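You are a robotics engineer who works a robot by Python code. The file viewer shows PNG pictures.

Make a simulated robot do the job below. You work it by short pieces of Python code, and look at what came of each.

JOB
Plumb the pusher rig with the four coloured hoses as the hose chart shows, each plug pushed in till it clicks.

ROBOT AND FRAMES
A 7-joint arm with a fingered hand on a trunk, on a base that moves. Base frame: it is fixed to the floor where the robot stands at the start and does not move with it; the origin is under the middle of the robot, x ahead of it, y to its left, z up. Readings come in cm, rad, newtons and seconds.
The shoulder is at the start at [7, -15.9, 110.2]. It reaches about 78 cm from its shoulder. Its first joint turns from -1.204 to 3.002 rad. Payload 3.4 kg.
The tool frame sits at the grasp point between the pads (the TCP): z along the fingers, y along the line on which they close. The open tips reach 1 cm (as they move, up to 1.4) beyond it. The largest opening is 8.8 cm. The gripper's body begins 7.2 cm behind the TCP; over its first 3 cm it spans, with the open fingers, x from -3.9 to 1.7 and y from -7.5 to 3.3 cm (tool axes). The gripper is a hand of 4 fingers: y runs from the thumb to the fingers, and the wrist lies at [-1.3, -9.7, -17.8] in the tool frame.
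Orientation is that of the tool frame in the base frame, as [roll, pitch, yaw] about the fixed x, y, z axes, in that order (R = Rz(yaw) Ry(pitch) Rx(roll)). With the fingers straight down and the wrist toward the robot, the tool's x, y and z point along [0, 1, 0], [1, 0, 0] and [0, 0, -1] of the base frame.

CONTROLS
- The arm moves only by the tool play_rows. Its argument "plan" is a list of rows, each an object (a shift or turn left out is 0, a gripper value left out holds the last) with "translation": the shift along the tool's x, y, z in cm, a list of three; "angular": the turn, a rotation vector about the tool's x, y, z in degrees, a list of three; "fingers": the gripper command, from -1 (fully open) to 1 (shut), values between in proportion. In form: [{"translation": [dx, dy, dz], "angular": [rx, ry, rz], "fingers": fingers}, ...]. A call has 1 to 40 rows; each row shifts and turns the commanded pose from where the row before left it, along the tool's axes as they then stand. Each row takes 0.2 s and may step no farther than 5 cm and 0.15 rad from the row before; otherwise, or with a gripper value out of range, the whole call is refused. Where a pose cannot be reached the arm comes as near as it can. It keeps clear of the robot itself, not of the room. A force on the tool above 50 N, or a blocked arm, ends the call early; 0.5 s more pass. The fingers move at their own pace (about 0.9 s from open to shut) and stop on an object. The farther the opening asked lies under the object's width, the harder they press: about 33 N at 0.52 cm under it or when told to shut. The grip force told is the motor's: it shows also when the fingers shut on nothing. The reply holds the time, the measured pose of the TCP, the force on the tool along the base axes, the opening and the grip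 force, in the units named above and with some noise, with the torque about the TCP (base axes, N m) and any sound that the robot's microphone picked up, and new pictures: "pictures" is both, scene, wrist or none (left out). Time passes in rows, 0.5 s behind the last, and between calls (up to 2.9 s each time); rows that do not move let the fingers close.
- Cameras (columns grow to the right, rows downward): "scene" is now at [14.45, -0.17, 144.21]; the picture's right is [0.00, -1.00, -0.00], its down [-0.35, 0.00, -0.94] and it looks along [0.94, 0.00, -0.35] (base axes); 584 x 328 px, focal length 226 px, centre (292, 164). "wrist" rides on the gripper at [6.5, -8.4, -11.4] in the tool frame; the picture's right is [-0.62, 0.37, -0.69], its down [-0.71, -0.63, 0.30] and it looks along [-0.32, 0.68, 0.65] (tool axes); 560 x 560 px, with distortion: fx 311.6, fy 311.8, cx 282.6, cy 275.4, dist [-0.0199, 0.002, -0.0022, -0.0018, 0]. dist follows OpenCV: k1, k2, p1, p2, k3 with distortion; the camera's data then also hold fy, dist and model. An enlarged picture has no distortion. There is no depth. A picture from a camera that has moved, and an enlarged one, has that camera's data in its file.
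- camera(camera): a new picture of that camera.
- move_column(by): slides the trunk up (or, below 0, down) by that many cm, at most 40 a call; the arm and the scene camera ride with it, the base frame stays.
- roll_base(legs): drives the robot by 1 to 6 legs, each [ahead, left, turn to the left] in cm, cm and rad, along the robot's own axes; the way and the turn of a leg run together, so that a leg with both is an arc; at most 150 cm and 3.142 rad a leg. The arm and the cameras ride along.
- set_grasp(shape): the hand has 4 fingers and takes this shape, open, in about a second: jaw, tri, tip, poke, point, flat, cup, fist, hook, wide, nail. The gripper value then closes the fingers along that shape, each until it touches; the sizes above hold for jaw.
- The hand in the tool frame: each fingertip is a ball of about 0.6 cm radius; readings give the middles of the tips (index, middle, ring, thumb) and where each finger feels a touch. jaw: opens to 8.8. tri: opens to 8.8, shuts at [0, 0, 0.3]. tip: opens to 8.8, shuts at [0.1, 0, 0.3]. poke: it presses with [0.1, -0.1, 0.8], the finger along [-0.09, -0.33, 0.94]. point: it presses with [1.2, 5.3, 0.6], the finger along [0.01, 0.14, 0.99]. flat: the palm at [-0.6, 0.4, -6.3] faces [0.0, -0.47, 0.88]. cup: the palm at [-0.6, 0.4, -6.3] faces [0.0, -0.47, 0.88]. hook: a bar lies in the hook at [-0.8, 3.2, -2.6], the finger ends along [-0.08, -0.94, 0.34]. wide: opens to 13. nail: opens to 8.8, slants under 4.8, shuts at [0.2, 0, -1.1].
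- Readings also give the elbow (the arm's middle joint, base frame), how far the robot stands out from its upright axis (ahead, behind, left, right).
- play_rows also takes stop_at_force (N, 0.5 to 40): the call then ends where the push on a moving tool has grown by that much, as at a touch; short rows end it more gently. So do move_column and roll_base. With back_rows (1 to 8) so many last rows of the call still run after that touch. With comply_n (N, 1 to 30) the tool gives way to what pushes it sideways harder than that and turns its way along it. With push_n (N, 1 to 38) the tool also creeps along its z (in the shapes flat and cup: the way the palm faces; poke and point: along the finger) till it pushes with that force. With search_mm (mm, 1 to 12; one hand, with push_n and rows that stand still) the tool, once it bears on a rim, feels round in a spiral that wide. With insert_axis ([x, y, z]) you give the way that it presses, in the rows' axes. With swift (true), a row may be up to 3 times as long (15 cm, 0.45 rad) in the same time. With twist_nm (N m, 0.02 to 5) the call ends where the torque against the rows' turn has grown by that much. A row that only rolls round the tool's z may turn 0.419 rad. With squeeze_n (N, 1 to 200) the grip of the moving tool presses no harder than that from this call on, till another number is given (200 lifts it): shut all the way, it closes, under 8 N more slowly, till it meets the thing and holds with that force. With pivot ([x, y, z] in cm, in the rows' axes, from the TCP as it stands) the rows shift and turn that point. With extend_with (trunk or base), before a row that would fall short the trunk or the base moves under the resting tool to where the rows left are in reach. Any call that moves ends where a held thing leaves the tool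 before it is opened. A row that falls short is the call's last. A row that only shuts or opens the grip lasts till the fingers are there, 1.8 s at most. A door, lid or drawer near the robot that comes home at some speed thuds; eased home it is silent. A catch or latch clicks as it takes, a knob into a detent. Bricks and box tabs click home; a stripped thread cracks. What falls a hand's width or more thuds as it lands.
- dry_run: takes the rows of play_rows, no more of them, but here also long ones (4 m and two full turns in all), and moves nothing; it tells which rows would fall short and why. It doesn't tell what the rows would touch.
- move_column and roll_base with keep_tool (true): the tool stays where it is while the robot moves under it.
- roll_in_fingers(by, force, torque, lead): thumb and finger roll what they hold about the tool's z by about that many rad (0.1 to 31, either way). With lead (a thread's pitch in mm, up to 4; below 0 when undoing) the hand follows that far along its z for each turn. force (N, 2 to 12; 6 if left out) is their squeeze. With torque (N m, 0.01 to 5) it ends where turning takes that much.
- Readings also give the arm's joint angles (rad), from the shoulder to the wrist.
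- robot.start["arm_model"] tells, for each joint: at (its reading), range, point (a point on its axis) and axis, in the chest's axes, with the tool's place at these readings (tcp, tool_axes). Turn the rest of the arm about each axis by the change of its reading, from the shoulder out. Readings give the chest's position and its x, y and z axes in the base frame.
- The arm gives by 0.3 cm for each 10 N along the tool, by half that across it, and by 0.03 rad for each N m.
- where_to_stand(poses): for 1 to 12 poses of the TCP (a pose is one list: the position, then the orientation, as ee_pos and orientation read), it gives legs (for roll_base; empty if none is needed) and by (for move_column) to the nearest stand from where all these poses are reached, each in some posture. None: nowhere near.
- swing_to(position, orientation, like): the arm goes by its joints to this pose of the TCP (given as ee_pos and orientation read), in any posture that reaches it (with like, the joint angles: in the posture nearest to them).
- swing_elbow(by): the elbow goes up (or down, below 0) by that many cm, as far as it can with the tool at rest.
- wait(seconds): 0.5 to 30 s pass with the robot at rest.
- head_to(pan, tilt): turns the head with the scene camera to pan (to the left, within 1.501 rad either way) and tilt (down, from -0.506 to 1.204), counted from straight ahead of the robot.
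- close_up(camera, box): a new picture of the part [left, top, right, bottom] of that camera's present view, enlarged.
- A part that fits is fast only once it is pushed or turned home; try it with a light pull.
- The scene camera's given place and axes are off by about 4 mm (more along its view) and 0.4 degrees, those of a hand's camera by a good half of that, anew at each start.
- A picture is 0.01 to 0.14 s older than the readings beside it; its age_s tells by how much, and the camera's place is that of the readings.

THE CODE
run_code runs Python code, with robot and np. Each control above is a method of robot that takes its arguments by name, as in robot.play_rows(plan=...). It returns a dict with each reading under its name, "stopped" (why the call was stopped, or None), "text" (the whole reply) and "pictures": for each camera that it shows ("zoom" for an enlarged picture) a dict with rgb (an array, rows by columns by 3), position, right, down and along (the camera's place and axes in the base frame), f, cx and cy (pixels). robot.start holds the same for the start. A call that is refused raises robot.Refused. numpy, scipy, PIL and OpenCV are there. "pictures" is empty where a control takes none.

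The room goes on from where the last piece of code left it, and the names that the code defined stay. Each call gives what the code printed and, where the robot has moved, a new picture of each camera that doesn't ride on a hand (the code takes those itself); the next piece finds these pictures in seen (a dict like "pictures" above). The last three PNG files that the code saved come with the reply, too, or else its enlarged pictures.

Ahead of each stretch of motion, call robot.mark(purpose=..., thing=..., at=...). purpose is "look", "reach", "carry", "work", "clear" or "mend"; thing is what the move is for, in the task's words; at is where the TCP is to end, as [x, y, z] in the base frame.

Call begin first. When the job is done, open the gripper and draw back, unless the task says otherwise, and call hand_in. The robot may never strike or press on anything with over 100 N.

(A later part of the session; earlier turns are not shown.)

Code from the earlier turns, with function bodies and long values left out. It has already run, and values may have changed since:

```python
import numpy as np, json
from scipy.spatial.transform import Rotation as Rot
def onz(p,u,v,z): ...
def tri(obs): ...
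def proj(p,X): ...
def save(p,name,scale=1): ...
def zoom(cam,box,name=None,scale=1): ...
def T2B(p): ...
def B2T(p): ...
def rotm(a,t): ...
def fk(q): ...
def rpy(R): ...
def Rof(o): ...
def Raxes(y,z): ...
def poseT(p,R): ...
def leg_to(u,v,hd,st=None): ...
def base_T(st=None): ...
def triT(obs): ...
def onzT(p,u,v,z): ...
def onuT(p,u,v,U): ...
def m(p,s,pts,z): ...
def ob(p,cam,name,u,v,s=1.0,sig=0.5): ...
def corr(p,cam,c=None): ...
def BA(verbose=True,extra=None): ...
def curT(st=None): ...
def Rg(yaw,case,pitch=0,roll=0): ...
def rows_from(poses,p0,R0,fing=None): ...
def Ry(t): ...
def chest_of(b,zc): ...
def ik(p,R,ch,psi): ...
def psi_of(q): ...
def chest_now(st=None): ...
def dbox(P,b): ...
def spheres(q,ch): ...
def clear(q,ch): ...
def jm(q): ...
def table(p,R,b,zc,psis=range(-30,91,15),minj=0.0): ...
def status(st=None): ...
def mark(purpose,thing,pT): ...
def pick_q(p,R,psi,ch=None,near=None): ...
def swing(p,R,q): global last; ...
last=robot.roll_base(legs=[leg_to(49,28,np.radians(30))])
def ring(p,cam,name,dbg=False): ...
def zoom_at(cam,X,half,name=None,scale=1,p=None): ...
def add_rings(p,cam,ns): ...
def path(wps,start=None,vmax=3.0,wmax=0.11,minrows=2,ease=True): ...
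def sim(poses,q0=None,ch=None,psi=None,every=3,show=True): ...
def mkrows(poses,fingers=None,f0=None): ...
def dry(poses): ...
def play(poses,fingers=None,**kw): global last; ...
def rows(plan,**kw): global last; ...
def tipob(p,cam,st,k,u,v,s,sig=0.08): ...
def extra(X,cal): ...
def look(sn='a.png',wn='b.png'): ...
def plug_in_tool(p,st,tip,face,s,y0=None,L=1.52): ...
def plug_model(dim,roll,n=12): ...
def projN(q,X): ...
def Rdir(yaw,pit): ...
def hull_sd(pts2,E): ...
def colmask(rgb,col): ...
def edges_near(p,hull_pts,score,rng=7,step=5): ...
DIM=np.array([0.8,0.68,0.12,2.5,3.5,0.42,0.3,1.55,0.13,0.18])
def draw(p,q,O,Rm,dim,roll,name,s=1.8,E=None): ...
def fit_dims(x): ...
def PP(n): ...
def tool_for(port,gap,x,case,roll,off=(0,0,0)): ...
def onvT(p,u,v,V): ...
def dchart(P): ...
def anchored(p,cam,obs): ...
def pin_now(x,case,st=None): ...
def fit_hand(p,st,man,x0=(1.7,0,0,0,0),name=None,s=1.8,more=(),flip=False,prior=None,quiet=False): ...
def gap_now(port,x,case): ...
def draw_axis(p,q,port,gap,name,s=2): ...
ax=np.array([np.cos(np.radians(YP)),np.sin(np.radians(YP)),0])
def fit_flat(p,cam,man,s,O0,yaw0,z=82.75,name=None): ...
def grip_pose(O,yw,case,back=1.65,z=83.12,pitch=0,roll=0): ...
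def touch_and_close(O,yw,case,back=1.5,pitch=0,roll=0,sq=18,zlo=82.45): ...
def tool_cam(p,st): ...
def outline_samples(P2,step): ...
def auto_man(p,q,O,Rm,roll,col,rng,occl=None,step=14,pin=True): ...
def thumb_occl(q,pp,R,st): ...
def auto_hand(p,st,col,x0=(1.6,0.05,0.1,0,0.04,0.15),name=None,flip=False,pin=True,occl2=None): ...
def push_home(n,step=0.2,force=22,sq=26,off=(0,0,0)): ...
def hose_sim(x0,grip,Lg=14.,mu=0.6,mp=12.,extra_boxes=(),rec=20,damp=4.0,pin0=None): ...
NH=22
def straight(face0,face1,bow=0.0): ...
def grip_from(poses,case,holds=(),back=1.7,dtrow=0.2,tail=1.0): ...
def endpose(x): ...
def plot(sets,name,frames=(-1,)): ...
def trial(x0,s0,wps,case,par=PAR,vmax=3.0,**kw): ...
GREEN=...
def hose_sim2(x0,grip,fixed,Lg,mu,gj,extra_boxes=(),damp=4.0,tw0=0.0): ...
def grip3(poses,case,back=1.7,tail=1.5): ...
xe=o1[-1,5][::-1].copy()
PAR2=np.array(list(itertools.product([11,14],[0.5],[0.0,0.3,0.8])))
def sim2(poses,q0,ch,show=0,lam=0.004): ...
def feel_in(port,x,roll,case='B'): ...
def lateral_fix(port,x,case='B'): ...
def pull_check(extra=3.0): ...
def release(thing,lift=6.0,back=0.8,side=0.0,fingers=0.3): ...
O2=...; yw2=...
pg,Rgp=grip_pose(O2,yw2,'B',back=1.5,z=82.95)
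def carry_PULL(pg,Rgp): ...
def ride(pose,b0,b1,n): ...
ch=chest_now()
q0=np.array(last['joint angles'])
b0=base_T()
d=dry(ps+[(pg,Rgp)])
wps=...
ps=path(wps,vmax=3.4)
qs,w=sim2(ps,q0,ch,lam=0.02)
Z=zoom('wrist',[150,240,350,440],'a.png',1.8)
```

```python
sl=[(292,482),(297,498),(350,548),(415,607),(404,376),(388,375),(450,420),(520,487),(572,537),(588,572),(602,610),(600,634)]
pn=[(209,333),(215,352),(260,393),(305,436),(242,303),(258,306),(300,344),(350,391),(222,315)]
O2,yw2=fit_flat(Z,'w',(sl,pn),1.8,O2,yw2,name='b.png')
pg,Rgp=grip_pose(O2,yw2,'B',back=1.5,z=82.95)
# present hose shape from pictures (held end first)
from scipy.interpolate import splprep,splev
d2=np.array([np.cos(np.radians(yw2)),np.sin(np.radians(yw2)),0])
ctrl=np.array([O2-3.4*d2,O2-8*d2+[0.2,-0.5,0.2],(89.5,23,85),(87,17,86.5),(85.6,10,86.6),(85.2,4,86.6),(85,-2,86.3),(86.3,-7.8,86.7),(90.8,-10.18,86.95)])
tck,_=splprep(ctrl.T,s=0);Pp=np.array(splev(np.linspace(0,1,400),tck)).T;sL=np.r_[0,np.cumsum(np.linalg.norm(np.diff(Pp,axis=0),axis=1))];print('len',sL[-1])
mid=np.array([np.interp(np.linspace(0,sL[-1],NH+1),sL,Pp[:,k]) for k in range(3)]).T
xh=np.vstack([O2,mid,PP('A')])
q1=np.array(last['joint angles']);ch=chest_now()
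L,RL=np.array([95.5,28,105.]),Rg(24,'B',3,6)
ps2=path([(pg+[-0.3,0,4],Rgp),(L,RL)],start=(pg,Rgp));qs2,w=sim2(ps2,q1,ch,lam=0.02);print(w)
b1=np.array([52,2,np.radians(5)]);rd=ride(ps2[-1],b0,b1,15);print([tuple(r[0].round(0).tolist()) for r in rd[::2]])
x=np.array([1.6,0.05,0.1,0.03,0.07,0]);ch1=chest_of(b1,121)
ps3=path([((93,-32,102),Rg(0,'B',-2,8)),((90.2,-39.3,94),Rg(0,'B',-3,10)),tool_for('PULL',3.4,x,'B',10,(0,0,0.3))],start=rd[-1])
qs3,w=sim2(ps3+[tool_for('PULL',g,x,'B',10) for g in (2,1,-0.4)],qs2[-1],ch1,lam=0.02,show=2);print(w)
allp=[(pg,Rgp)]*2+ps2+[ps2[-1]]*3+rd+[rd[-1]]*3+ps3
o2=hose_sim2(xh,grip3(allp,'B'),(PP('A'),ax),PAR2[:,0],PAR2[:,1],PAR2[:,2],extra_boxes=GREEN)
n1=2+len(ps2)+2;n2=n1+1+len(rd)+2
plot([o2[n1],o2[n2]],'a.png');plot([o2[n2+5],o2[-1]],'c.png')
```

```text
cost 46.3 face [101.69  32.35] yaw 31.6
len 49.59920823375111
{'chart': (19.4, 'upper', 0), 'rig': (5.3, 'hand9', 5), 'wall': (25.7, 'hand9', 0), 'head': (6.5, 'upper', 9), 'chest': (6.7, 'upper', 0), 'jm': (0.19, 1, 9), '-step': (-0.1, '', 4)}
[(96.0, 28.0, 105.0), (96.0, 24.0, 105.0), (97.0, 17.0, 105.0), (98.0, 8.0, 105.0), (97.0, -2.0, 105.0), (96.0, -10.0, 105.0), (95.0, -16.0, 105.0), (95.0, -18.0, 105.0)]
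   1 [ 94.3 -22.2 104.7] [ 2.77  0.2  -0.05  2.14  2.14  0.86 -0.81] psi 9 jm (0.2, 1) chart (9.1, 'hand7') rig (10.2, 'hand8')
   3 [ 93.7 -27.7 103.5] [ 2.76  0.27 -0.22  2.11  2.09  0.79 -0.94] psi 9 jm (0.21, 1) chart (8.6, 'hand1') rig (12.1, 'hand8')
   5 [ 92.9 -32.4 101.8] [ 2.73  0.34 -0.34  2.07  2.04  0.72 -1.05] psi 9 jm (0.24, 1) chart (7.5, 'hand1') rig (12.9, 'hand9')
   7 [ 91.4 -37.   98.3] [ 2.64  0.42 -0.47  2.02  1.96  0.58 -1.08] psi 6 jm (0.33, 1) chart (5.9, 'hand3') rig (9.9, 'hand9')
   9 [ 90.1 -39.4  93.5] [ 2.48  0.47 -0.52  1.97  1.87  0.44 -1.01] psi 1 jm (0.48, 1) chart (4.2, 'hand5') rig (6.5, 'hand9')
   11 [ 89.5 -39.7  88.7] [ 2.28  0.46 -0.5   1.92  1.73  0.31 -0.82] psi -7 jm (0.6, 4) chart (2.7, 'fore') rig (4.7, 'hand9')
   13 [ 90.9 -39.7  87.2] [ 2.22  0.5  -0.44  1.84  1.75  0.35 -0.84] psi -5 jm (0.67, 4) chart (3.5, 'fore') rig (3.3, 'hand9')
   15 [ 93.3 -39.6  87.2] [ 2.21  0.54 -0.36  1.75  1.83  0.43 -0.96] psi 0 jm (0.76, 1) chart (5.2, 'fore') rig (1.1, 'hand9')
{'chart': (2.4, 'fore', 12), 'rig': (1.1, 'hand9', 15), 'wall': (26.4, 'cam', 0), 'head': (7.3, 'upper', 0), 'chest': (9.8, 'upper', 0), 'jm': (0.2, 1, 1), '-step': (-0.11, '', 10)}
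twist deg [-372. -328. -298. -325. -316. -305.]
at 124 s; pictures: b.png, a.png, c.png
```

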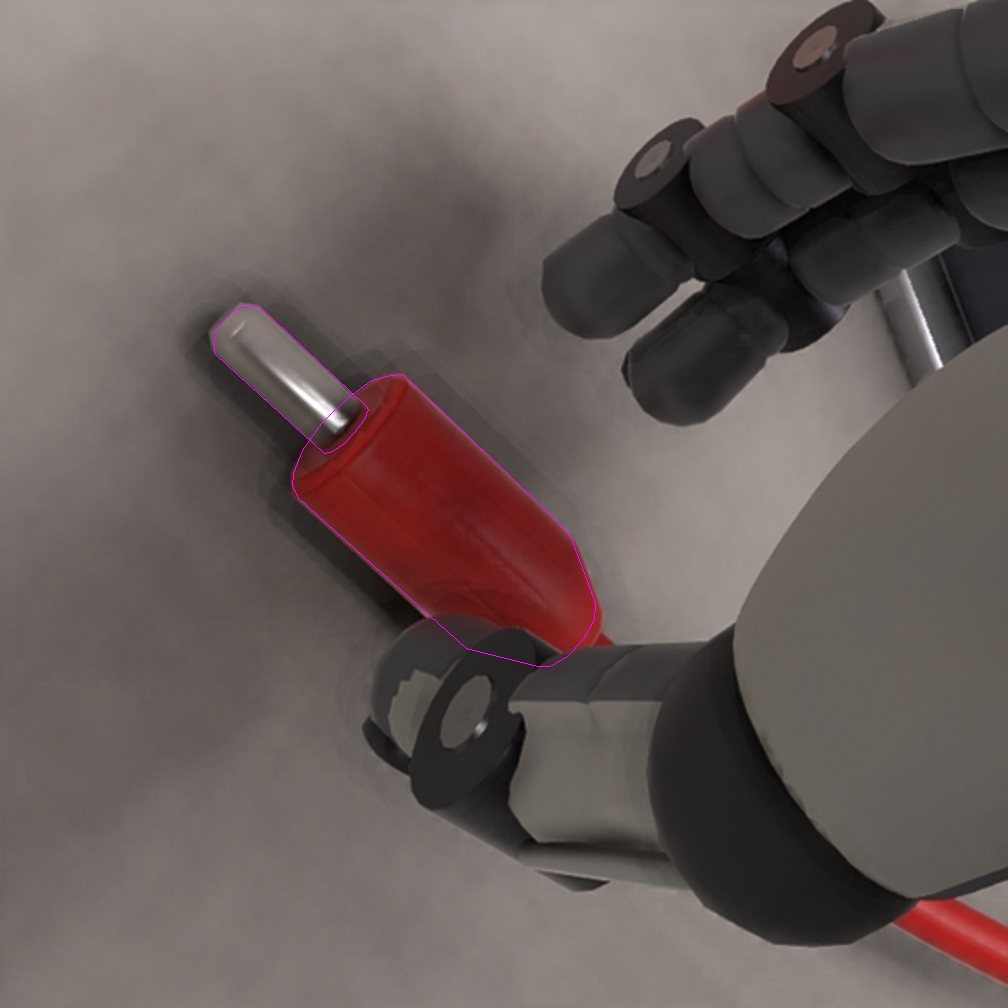

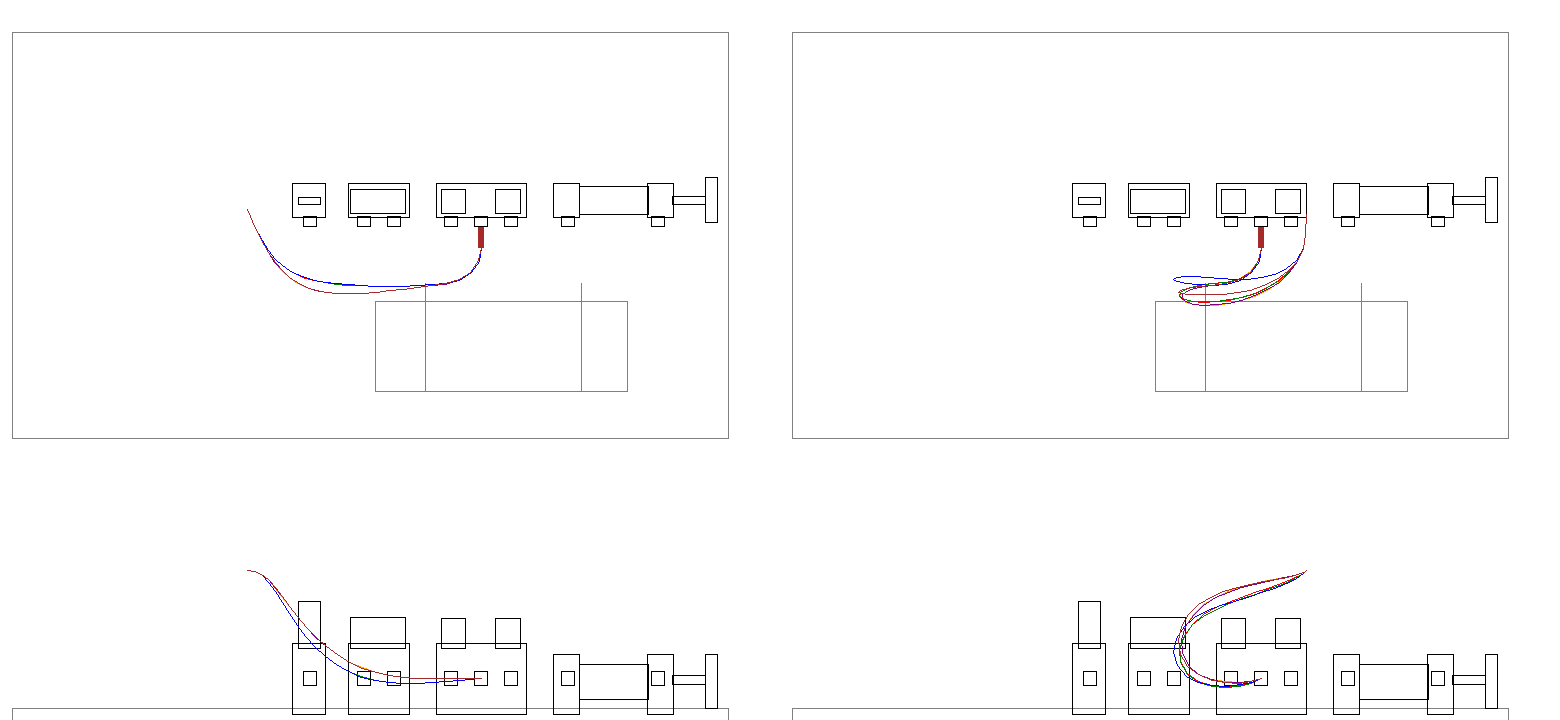

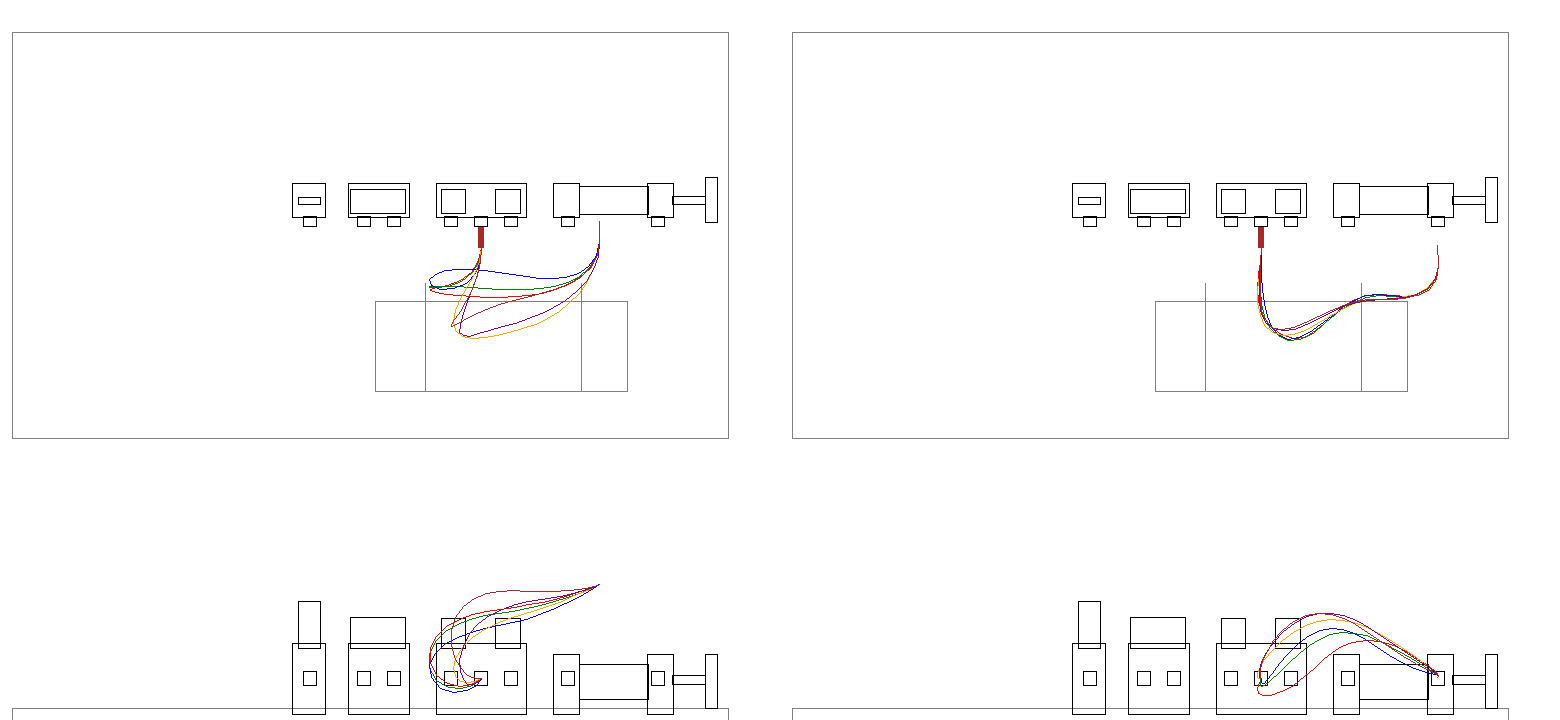

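```python
for b1 in [(52,2,5),(52,-2,5),(52,6,5),(52,2,15),(52,-2,15),(52,-6,15),(52,4,-5),(52,8,-5),(52,0,-5),(53,-6,5)]:
  for roll in (10,18):
    b=np.array([b1[0],b1[1],np.radians(b1[2])]);rd=ride(ps2[-1],b0,b,15);ch1=chest_of(b,121)
    ps3=path([((93,-33,102),Rg(0,'B',-2,roll-2)),((90.4,-39.3,94),Rg(0,'B',-4,roll)),tool_for('PULL',3.2,x,'B',roll,(0,0,0.3))],start=rd[-1])
    qs3,w=sim2(ps3+[tool_for('PULL',g,x,'B',roll) for g in (2,1,-0.4)],qs2[-1],ch1,lam=0.02)
    print(b1,roll,rd[-1][0].round(0),{k:w[k] for k in w if k in('chart','jm','fail','rig')},None if qs3 is None else qs3[-1].round(2))
```

```text
(52, 2, 5) 10 [ 95. -18. 105.] {'chart': (2.5, 'fore', 12), 'rig': (1.1, 'hand9', 15), 'jm': (0.2, 1, 1)} [ 2.23  0.58 -0.34  1.75  1.78  0.47 -0.94]
(52, 2, 5) 18 [ 95. -18. 105.] {'chart': (2.5, 'fore', 12), 'rig': (1.3, 'hand9', 15), 'jm': (0.17, 1, 3)} [ 2.26  0.66 -0.36  1.69  2.09  0.44 -1.32]
(52, -2, 5) 10 [ 95. -22. 105.] {'chart': (2.7, 'fore', 11), 'rig': (1.1, 'hand9', 14), 'jm': (0.2, 1, 1)} [ 2.21  0.46 -0.31  1.84  1.78  0.45 -0.81]
(52, -2, 5) 18 [ 95. -22. 105.] {'chart': (2.7, 'fore', 11), 'rig': (1.3, 'hand9', 14), 'jm': (0.18, 1, 2)} [ 2.27  0.59 -0.31  1.79  1.98  0.44 -1.12]
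(52, 6, 5) 10 [ 95. -14. 105.] {'chart': (2.4, 'fore', 13), 'rig': (1.1, 'hand9', 16), 'jm': (0.19, 1, 2)} [ 2.22  0.66 -0.38  1.64  1.86  0.46 -1.12]
(52, 6, 5) 18 [ 95. -14. 105.] {'chart': (2.2, 'fore', 13), 'rig': (1.3, 'hand9', 16), 'jm': (0.16, 1, 4)} [ 2.28  0.8  -0.34  1.57  2.07  0.51 -1.44]
(52, 2, 15) 10 [ 97. -10. 105.] {'chart': (3.1, 'fore', 15), 'rig': (1.1, 'hand9', 18), 'jm': (0.12, 1, 4)} [ 2.21  0.57 -0.63  1.8   2.    0.23 -1.05]
(52, 2, 15) 18 [ 97. -10. 105.] {'chart': (2.8, 'fore', 15), 'rig': (1.3, 'hand9', 18), 'jm': (0.05, 1, 7)} [ 2.37  0.76 -0.63  1.74  2.19  0.33 -1.42]
(52, -2, 15) 10 [ 97. -14. 105.] {'chart': (3.2, 'fore', 13), 'rig': (1.1, 'hand9', 16), 'jm': (0.13, 1, 3)} [ 2.2   0.47 -0.59  1.9   1.89  0.23 -0.83]
(52, -2, 15) 18 [ 97. -14. 105.] {'chart': (3.0, 'fore', 13), 'rig': (1.3, 'hand9', 16), 'jm': (0.06, 1, 5)} [ 2.35  0.67 -0.58  1.85  2.05  0.31 -1.18]
(52, -6, 15) 10 [ 97. -18. 105.] {'chart': (3.0, 'fore', 12), 'rig': (1.1, 'hand9', 15), 'jm': (0.14, 1, 3)} [ 2.25  0.47 -0.47  1.98  1.68  0.35 -0.59]
(52, -6, 15) 18 [ 97. -18. 105.] {'chart': (3.1, 'fore', 12), 'rig': (1.3, 'hand9', 15), 'jm': (0.08, 1, 4)} [ 2.31  0.56 -0.52  1.94  2.01  0.28 -1.01]
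(52, 4, -5) 10 [ 91. -23. 105.] {'chart': (2.1, 'fore', 10), 'rig': (1.1, 'hand9', 13), 'jm': (0.23, 1, 0)} [ 2.12  0.45 -0.18  1.62  1.93  0.52 -1.1 ]
(52, 4, -5) 18 [ 91. -23. 105.] {'chart': (1.8, 'fore', 10), 'rig': (1.3, 'hand9', 13), 'jm': (0.23, 1, 0)} [ 2.15  0.68 -0.04  1.56  1.94  0.63 -1.31]
(52, 8, -5) 10 [ 91. -19. 105.] {'chart': (1.6, 'fore', 12), 'rig': (1.1, 'hand9', 15), 'jm': (0.23, 1, 0)} [ 2.11  0.61 -0.12  1.51  1.87  0.59 -1.21]
(52, 8, -5) 18 [ 91. -19. 105.] {'chart': (1.4, 'fore', 12), 'rig': (1.3, 'hand9', 15), 'jm': (0.22, 1, 0)} [ 2.11  0.76 -0.02  1.43  1.99  0.66 -1.47]
(52, 0, -5) 10 [ 91. -27. 105.] {'chart': (2.4, 'fore', 9), 'rig': (1.1, 'hand9', 12), 'jm': (0.25, 1, 0)} [ 2.13  0.35 -0.16  1.71  1.91  0.51 -0.96]
(52, 0, -5) 18 [ 91. -27. 105.] {'chart': (2.3, 'fore', 9), 'rig': (1.3, 'hand9', 12), 'jm': (0.24, 1, 0)} [ 2.16  0.52 -0.09  1.66  2.    0.55 -1.2 ]
(53, -6, 5) 10 [ 96. -26. 105.] {'chart': (2.8, 'fore', 9), 'rig': (1.1, 'hand9', 12), 'jm': (0.21, 1, 0)} [ 2.22  0.39 -0.26  1.95  1.69  0.47 -0.62]
(53, -6, 5) 18 [ 96. -26. 105.] {'chart': (3.0, 'fore', 9), 'rig': (1.3, 'hand9', 12), 'jm': (0.17, 1, 2)} [ 2.26  0.46 -0.3   1.91  1.94  0.38 -0.94]
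at 124 s; pictures: none, as the robot has not moved
```

```python
ok=touch_and_close(O2,yw2,'B',sq=14)
if ok and 1.2<last['opening']<1.75:
    p0,R0=curT()
    ps2=path([(p0+[-0.3,0,4],R0),(L,RL)],vmax=3.0)
    mark('carry','red hose, second plug',tool_for('PULL',0,x,'B',10)[0])
    play(ps2)
    Z=zoom('wrist',[150,220,310,380],'a.png',1.8);S,W=look('b.png','c.png')
```

```text
t 126.0 stopped stopped in row 8: the force on the tool changed by as much as was asked; the commanded pose now lies on the row's line, as far along as the tool got TCP [100.54  31.54  83.11] x [ 0.849  0.529 -0.004] z [-0.004 -0.002 -1.   ]
 F(T) [-0.3  0.8  0.9] M [0.03 0.03 0.01] open 3.29 grip 0.1 tips [[0.85, 2.16, 0.3], [-0.65, 2.22, 0.23], [-2.13, -0.62, -4.57], [0.01, -2.23, 0.14]]
 q [ 1.932 -0.176 -0.077  1.667  2.114  0.602 -0.508] psi -8.8 base [48.6  27.86  0.52] chest z 121.14 {'chart': (19.3, 'upper'), 'rig': (6.6, 'hand9'), 'wall': (25.5, 'hand9'), 'head': (13.3, 'upper'), 'chest': (6.6, 'upper')}
  * joints allow a turn about the tool's z of : [4.538, -0.175]
  * stopped in row 8 : the force on the tool changed by as much as was asked; the commanded pose now lies on the row's line, as far along as the tool got
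t 127.8 stopped None TCP [100.55  31.55  83.12] x [ 0.851  0.526 -0.004] z [-0.004 -0.001 -1.   ]
 F(T) [-0.2  1.4  0.1] M [ 0.02  0.01 -0.04] open 0.98 grip 13.7 tips [[0.69, 0.99, 0.34], [-0.82, 0.83, 0.29], [-2.14, -0.6, -5.08], [0.01, -1.45, 0.23]]
 q [ 1.932 -0.175 -0.077  1.667  2.114  0.602 -0.508] psi -8.8 base [48.6  27.86  0.52] chest z 121.15 {'chart': (19.3, 'upper'), 'rig': (6.5, 'hand9'), 'wall': (25.5, 'hand9'), 'head': (13.4, 'upper'), 'chest': (6.6, 'upper')}
  * mean force : [0.18, 0.04, 0.28]
  * touch : [[0.74, 0.64, 0.24], [-0.79, 0.53, 0.2], None, [-0.05, -1.07, 0.18]]
  * joints allow a turn about the tool's z of : [4.538, -0.175]
at 128 s; pictures: scene
```

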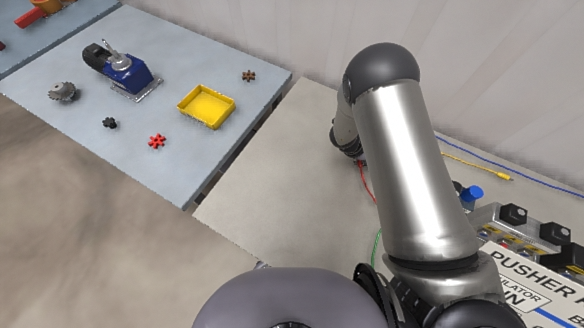

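```python
Z=zoom('wrist',[150,220,310,380],'a.png',1.8)
xg=auto_hand(Z,last,'red',name='b.png')
```

```text
auto 24 33 cost 4.3 face [ 1.29 -0.08  0.26] yaw,pitch,roll [ 1.1 -4.8 11.2] tip [ 2.89 -0.05  0.4 ]
at 128 s; pictures: a.png, b.png
```

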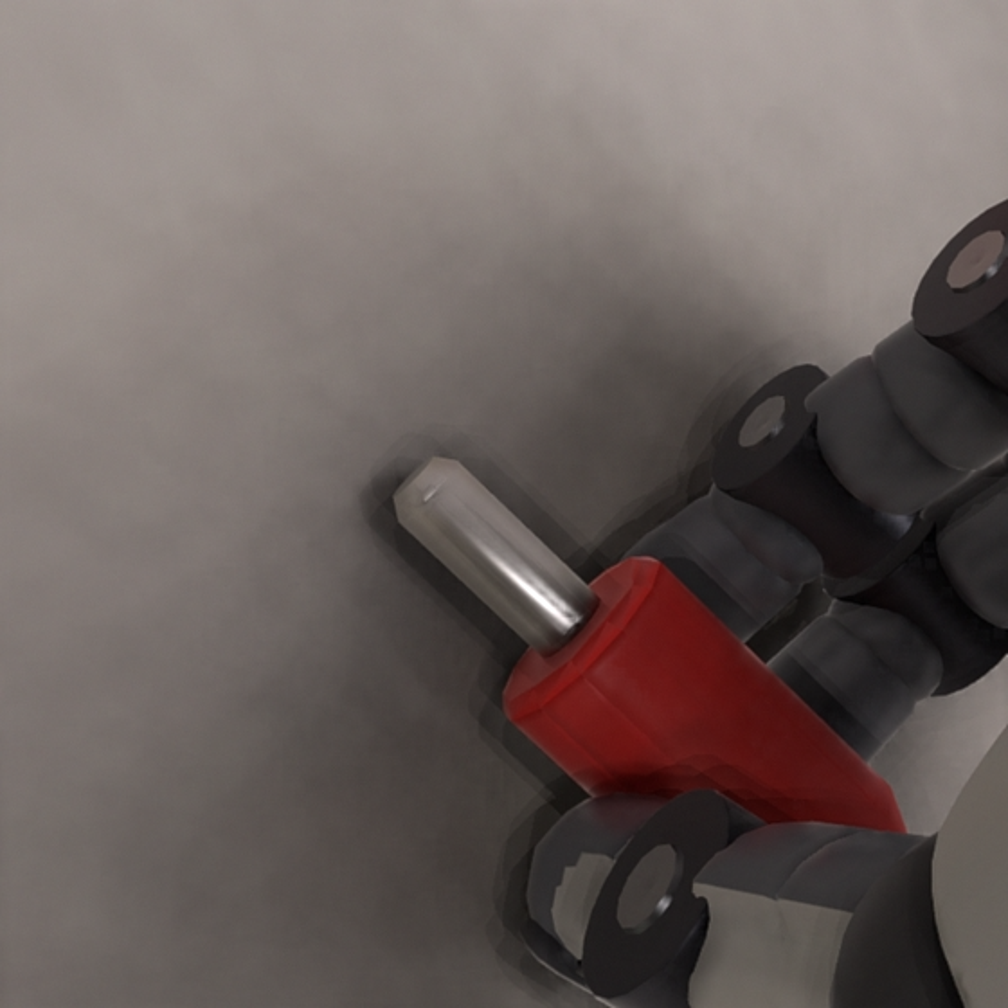

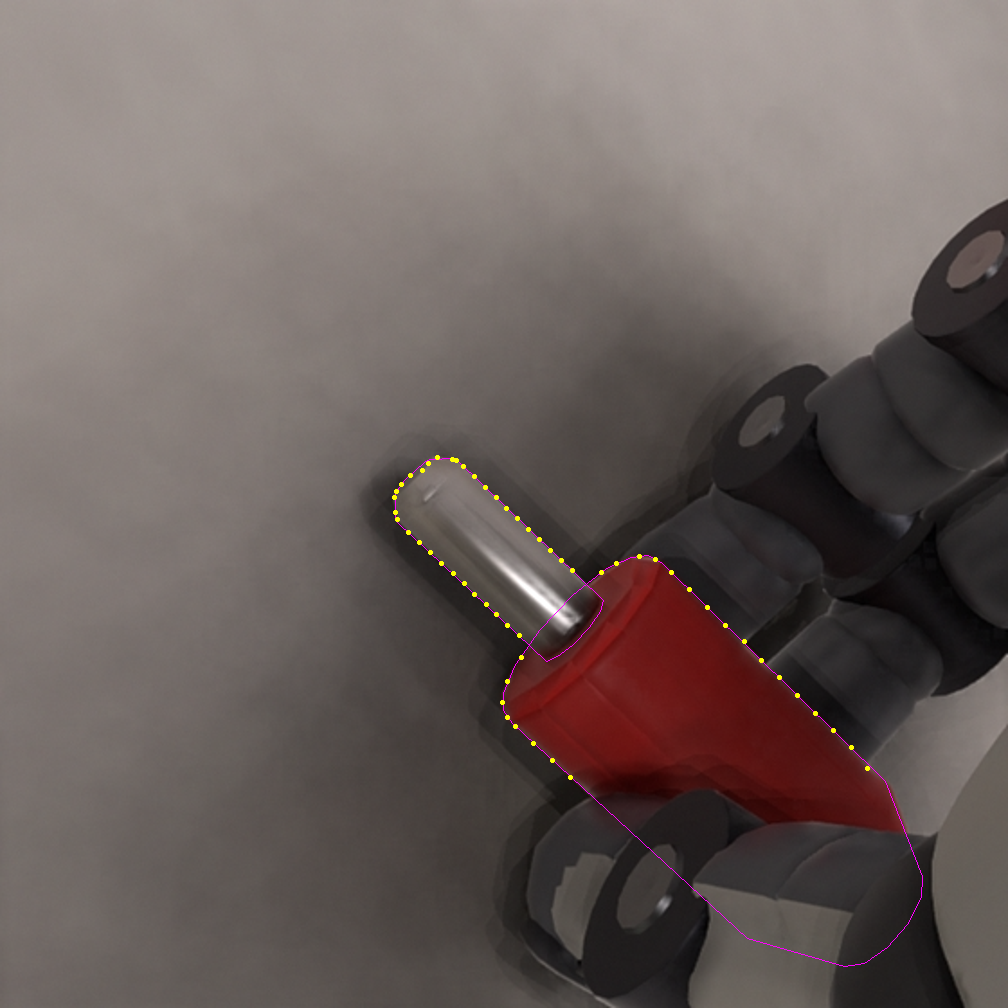

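```python
p0,R0=curT()
ps2=path([(p0+[-0.3,0,4],R0),(L,RL)],vmax=3.0)
mark('carry','red hose, second plug',tool_for('PULL',0,x,'B',10)[0])
play(ps2)
Z=zoom('wrist',[150,220,310,380],'a.png',1.8);xg=auto_hand(Z,last,'red',x0=xg,name='a.png');S,W=look('b.png','c.png')
```

```text
t 130.5 stopped None TCP [ 95.4  27.9 104.8] x [0.914 0.402 0.055] z [ 0.008  0.118 -0.993]
 F(T) [ 0.8 -0.5  0.6] M [ 0.02 -0.03  0.02] open 0.86 grip 13.6 tips [[0.76, 0.94, 0.26], [-0.82, 0.83, 0.29], [-2.22, -0.48, -5.48], [-0.15, -1.46, 0.23]]
 q [ 2.775  0.04   0.03   2.183  2.279  0.826 -0.75 ] psi 2.7 base [48.6  27.86  0.52] chest z 121.15 {'chart': (19.6, 'upper'), 'rig': (8.0, 'hand9'), 'wall': (29.5, 'cam'), 'head': (5.4, 'upper'), 'chest': (8.9, 'upper')}
  * touch : [[0.71, 0.62, 0.4], [-0.79, 0.64, 0.15], None, [-0.14, -0.98, 0.14]]
  * joints allow a turn about the tool's z of : [3.142, -0.698]
auto 25 32 cost 3.5 face [ 1.38 -0.23  0.33] yaw,pitch,roll [-0.6 -6.  11.8] tip [ 2.97 -0.24  0.5 ]
at 130 s; pictures: scene, a.png, b.png, c.png
```

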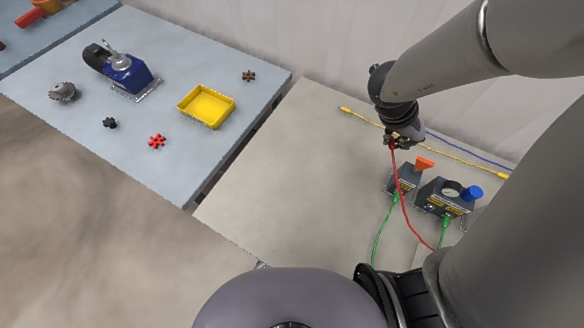

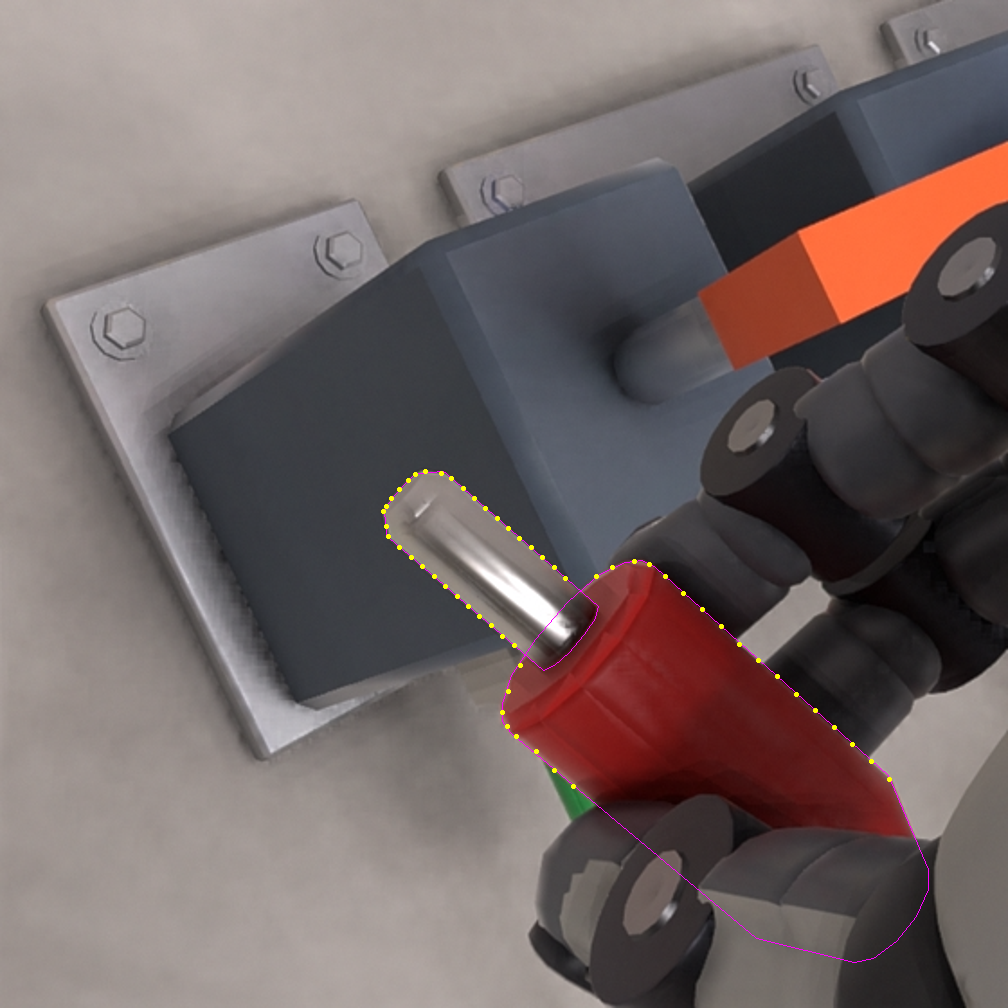

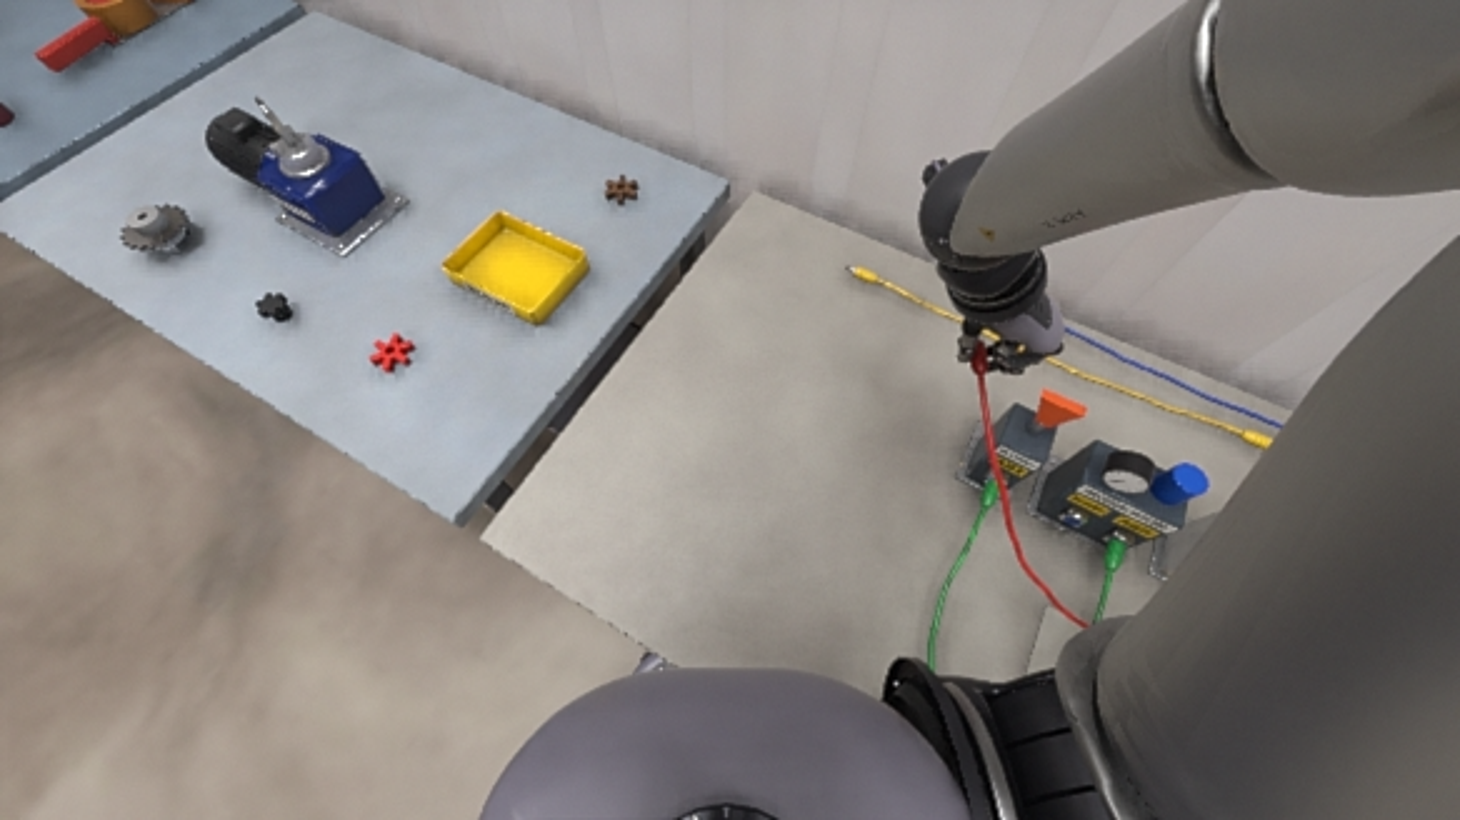

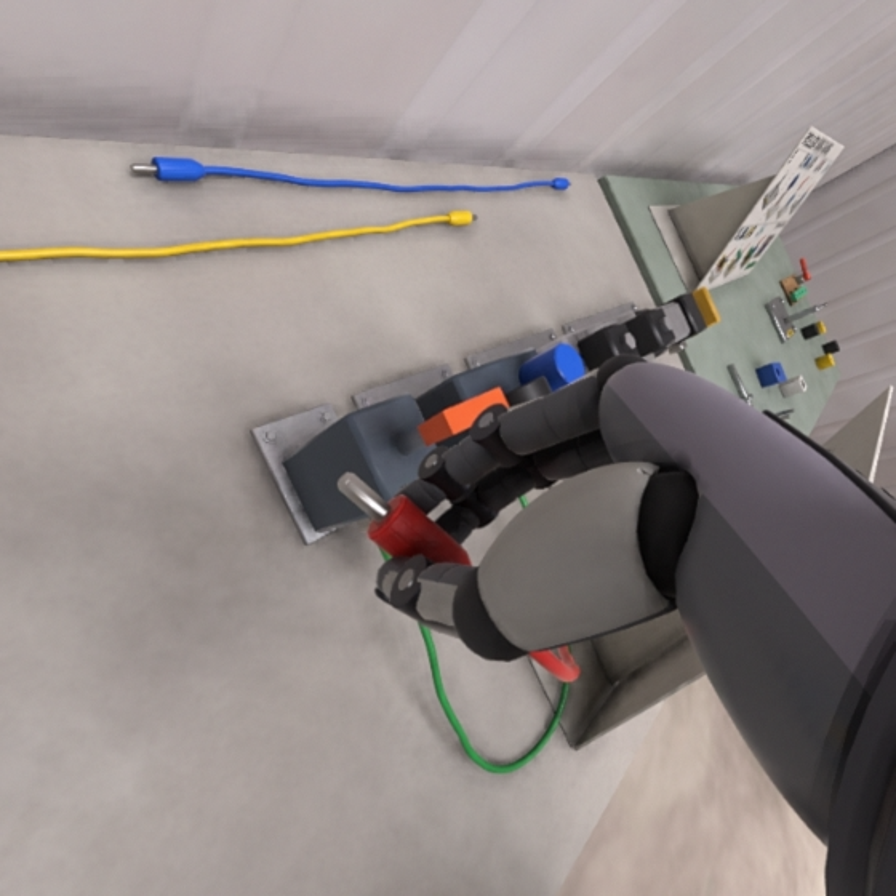

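```python
pc,Rc=curT()
ZS=zoom_at('scene',pc+[0,0,1],14,'a.png',2)
draw(ZS,corr(ZS,'s'),pc+Rc@xg[:3],Rc@Rdir(xg[3],xg[4]),DIM,xg[5],'b.png',2)
qL=np.array(last['joint angles']);ch=chest_now()
for b1 in [(52,0,8),(52,-5,5),(53,-8,0),(53,-8,10),(53,-4,15)]:
  for roll in (10,22,32):
    b=np.array([b1[0],b1[1],np.radians(b1[2])]);rd=ride((pc,Rc),b0,b,15);ch1=chest_of(b,121)
    ps3=path([((93.5,-33,102),Rg(0,'B',0,roll*0.6)),((91.3,-39.3,94),Rg(0,'B',0,roll)),tool_for('PULL',2.6,xg,'B',roll,(0,0,0.3))],start=rd[-1])
    qs3,w=sim2(ps3+[tool_for('PULL',g,xg,'B',roll) for g in (2,1,-0.4)],qL,ch1,lam=0.02)
    print(b1,roll,rd[-1][0].round(0),{k:w[k] for k in w if k in('chart','jm','fail','rig')},None if qs3 is None else qs3[-1].round(2))
```

```text
(52, 0, 8) 10 [ 95. -17. 105.] {'chart': (0.6, 'fore', 12), 'rig': (1.5, 'hand8', 15), 'jm': (0.2, 1, 1)} [ 2.28  0.59 -0.43  1.9   1.29  0.37 -0.3 ]
(52, 0, 8) 22 [ 95. -17. 105.] {'chart': (1.4, 'fore', 12), 'rig': (1.5, 'hand8', 15), 'jm': (0.17, 1, 3)} [ 2.35  0.69 -0.49  1.82  1.98  0.23 -1.08]
(52, 0, 8) 32 [ 95. -17. 105.] {'chart': (3.2, 'fore', 12), 'rig': (1.5, 'hand8', 15), 'jm': (0.14, 1, 6)} [ 2.46  0.9  -0.48  1.71  2.37  0.36 -1.62]
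(52, -5, 5) 10 [ 94. -25. 105.] {'chart': (0.8, 'fore', 10), 'rig': (1.5, 'hand8', 13), 'jm': (0.21, 1, 0)} [ 2.23  0.41 -0.3   1.98  1.32  0.4  -0.16]
(52, -5, 5) 22 [ 94. -25. 105.] {'chart': (1.5, 'fore', 10), 'rig': (1.5, 'hand8', 13), 'jm': (0.21, 1, 0)} [ 2.23  0.4  -0.43  1.92  2.16  0.1  -1.02]
(52, -5, 5) 32 [ 94. -25. 105.] {'chart': (3.6, 'fore', 10), 'rig': (1.5, 'hand8', 13), 'jm': (0.19, 1, 1)} [ 2.36  0.73 -0.35  1.84  2.25  0.29 -1.35]
(53, -8, 0) 10 [ 94. -31. 105.] {'chart': (1.0, 'fore', 8), 'rig': (1.5, 'hand8', 11), 'jm': (0.25, 1, 0)} [ 2.17  0.13 -0.25  2.02  1.4   0.31 -0.04]
(53, -8, 0) 22 [ 94. -31. 105.] {'chart': (1.6, 'fore', 8), 'rig': (1.5, 'hand8', 11), 'jm': (0.23, 1, 0)} [ 2.21  0.25 -0.31  1.98  1.87  0.12 -0.63]
(53, -8, 0) 32 [ 94. -31. 105.] {'chart': (3.8, 'fore', 9), 'rig': (1.5, 'hand8', 12), 'jm': (0.21, 1, 0)} [ 2.29  0.59 -0.22  1.91  2.11  0.26 -1.11]
(53, -8, 10) 10 [ 97. -24. 105.] {'chart': (1.1, 'fore', 10), 'rig': (1.5, 'hand8', 13), 'jm': (0.19, 1, 1)} [ 2.26  0.42 -0.36  2.1   1.16  0.41  0.07]
(53, -8, 10) 22 [ 97. -24. 105.] {'chart': (1.8, 'fore', 10), 'rig': (1.5, 'hand8', 13), 'jm': (0.16, 1, 2)} [ 2.37  0.6  -0.42  2.05  1.38  0.27 -0.32]
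(53, -8, 10) 32 [ 97. -24. 105.] {'chart': (3.9, 'fore', 10), 'rig': (1.5, 'hand8', 13), 'jm': (0.1, 1, 3)} [ 2.45  0.75 -0.47  1.97  1.99  0.22 -1.06]
(53, -4, 15) 10 [ 98. -16. 105.] {'chart': (1.6, 'fore', 13), 'rig': (1.5, 'hand8', 16), 'jm': (0.15, 1, 2)} [ 2.01  0.18 -0.71  2.06  2.48 -0.19 -1.04]
(53, -4, 15) 22 [ 98. -16. 105.] {'chart': (1.8, 'fore', 13), 'rig': (1.5, 'hand8', 16), 'jm': (0.11, 1, 3)} [ 2.3   0.56 -0.67  1.98  2.18 -0.01 -1.1 ]
(53, -4, 15) 32 [ 98. -16. 105.] {'chart': (3.6, 'fore', 13), 'rig': (1.5, 'hand8', 16), 'jm': (0.03, 1, 7)} [ 2.59  0.87 -0.71  1.89  2.32  0.22 -1.51]
at 130 s; pictures: a.png, b.png
```

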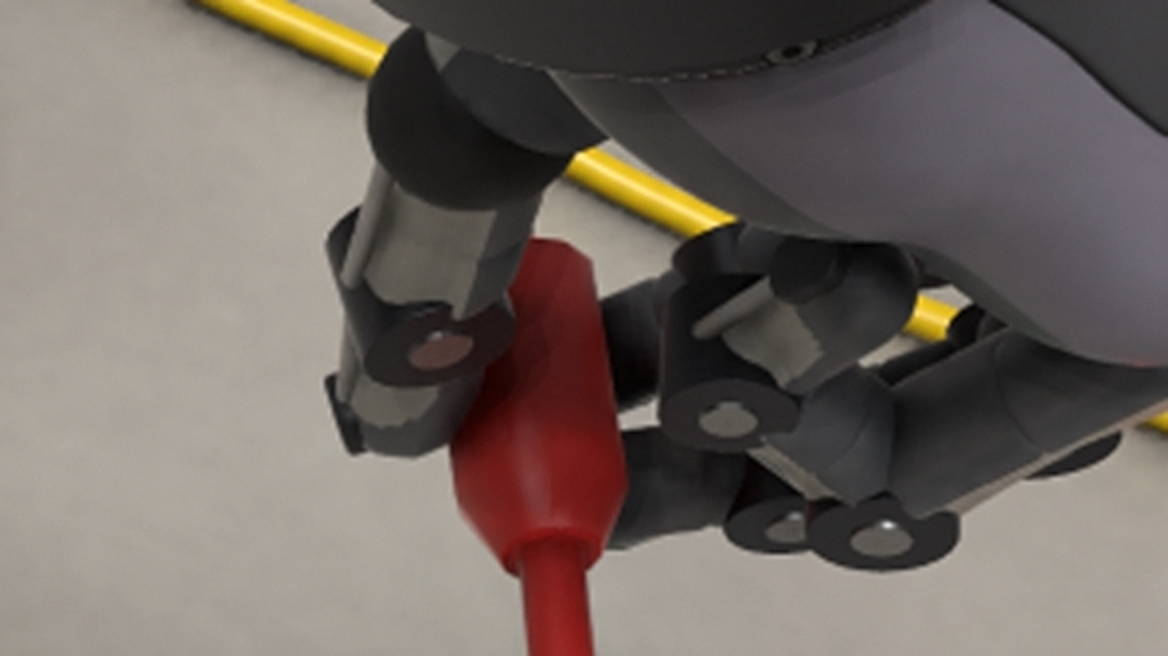

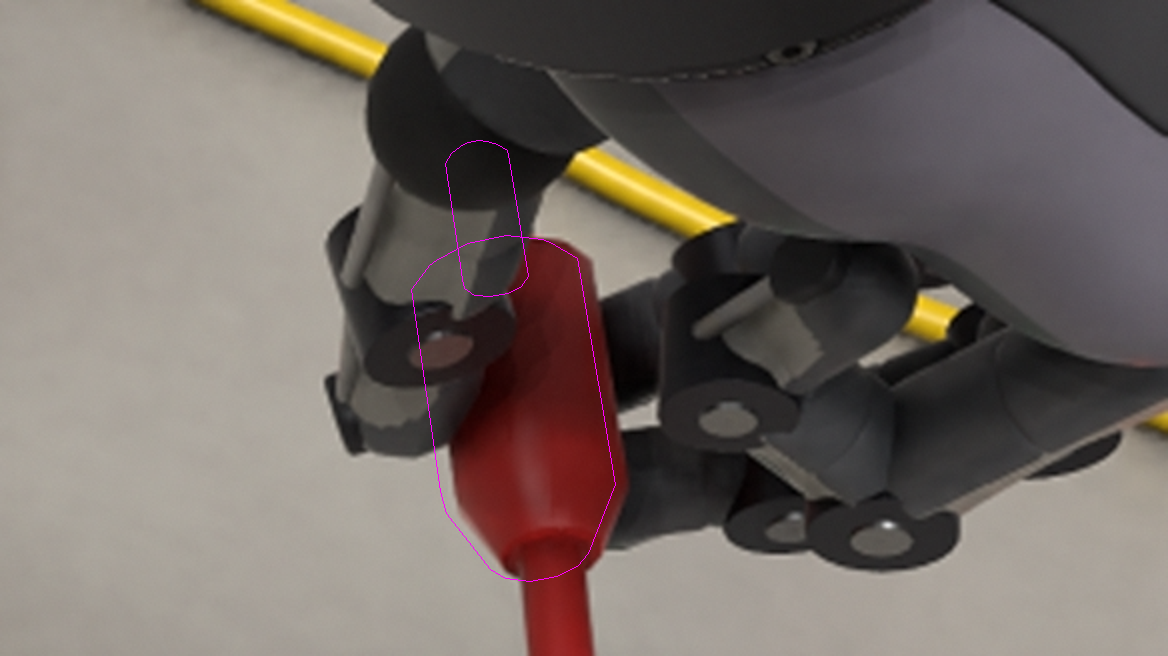

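```python
b0=base_T();b1=np.array([52,-5,np.radians(5)])
rd=ride((pc,Rc),b0,b1,15)
ws=[clear(qL,chest_of((0,0,0),121)) for _ in range(0)]
# clearance along the ride
R2=lambda a:Rot.from_euler('z',a).as_matrix()
rb=ride((np.array([b0[0],b0[1],121.15]),R2(b0[2])),b0,b1,15)
cl=[clear(qL,(p,R)) for p,R in rb];print({k:min(c[k] for c in cl) for k in ('chart','rig')},'max base u',max(p[0] for p,R in rb).round(1))
if min(c['rig'][0] for c in cl)>2 and min(c['chart'][0] for c in cl)>3:
    last=robot.roll_base(legs=[leg_to(*b1)]);status()
    Z=zoom('wrist',[150,220,310,380],'a.png',1.8);xg=auto_hand(Z,last,'red',x0=xg,name='a.png');S,W=look('b.png','c.png')
```

```text
{'chart': (8.3, 'hand7'), 'rig': (7.2, 'hand8')} max base u 52.5
t 133.1 stopped None TCP [ 94.35 -24.12 104.78] x [ 0.998 -0.019  0.057] z [ 0.059  0.104 -0.993]
 F(T) [-0.4  0.2  0.5] M [-0.03  0.02 -0.03] open 0.85 grip 14.4 tips [[0.7, 0.88, 0.37], [-0.82, 0.83, 0.29], [-2.22, -0.48, -5.48], [-0.15, -1.46, 0.23]]
 q [ 2.775  0.04   0.03   2.183  2.278  0.824 -0.75 ] psi 2.7 base [52.68 -3.96  0.1 ] chest z 120.96 {'chart': (9.2, 'hand7'), 'rig': (10.8, 'hand8'), 'wall': (26.6, 'cam'), 'head': (5.4, 'upper'), 'chest': (8.9, 'upper')}
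  * touch : [[0.66, 0.63, 0.41], [-0.75, 0.61, 0.2], None, [-0.15, -0.96, 0.28]]
auto 26 32 cost 3.1 face [ 1.42 -0.07  0.4 ] yaw,pitch,roll [ 0.9 -8.  12.5] tip [ 3.   -0.05  0.62]
at 133 s; pictures: scene, a.png, b.png, c.png
```

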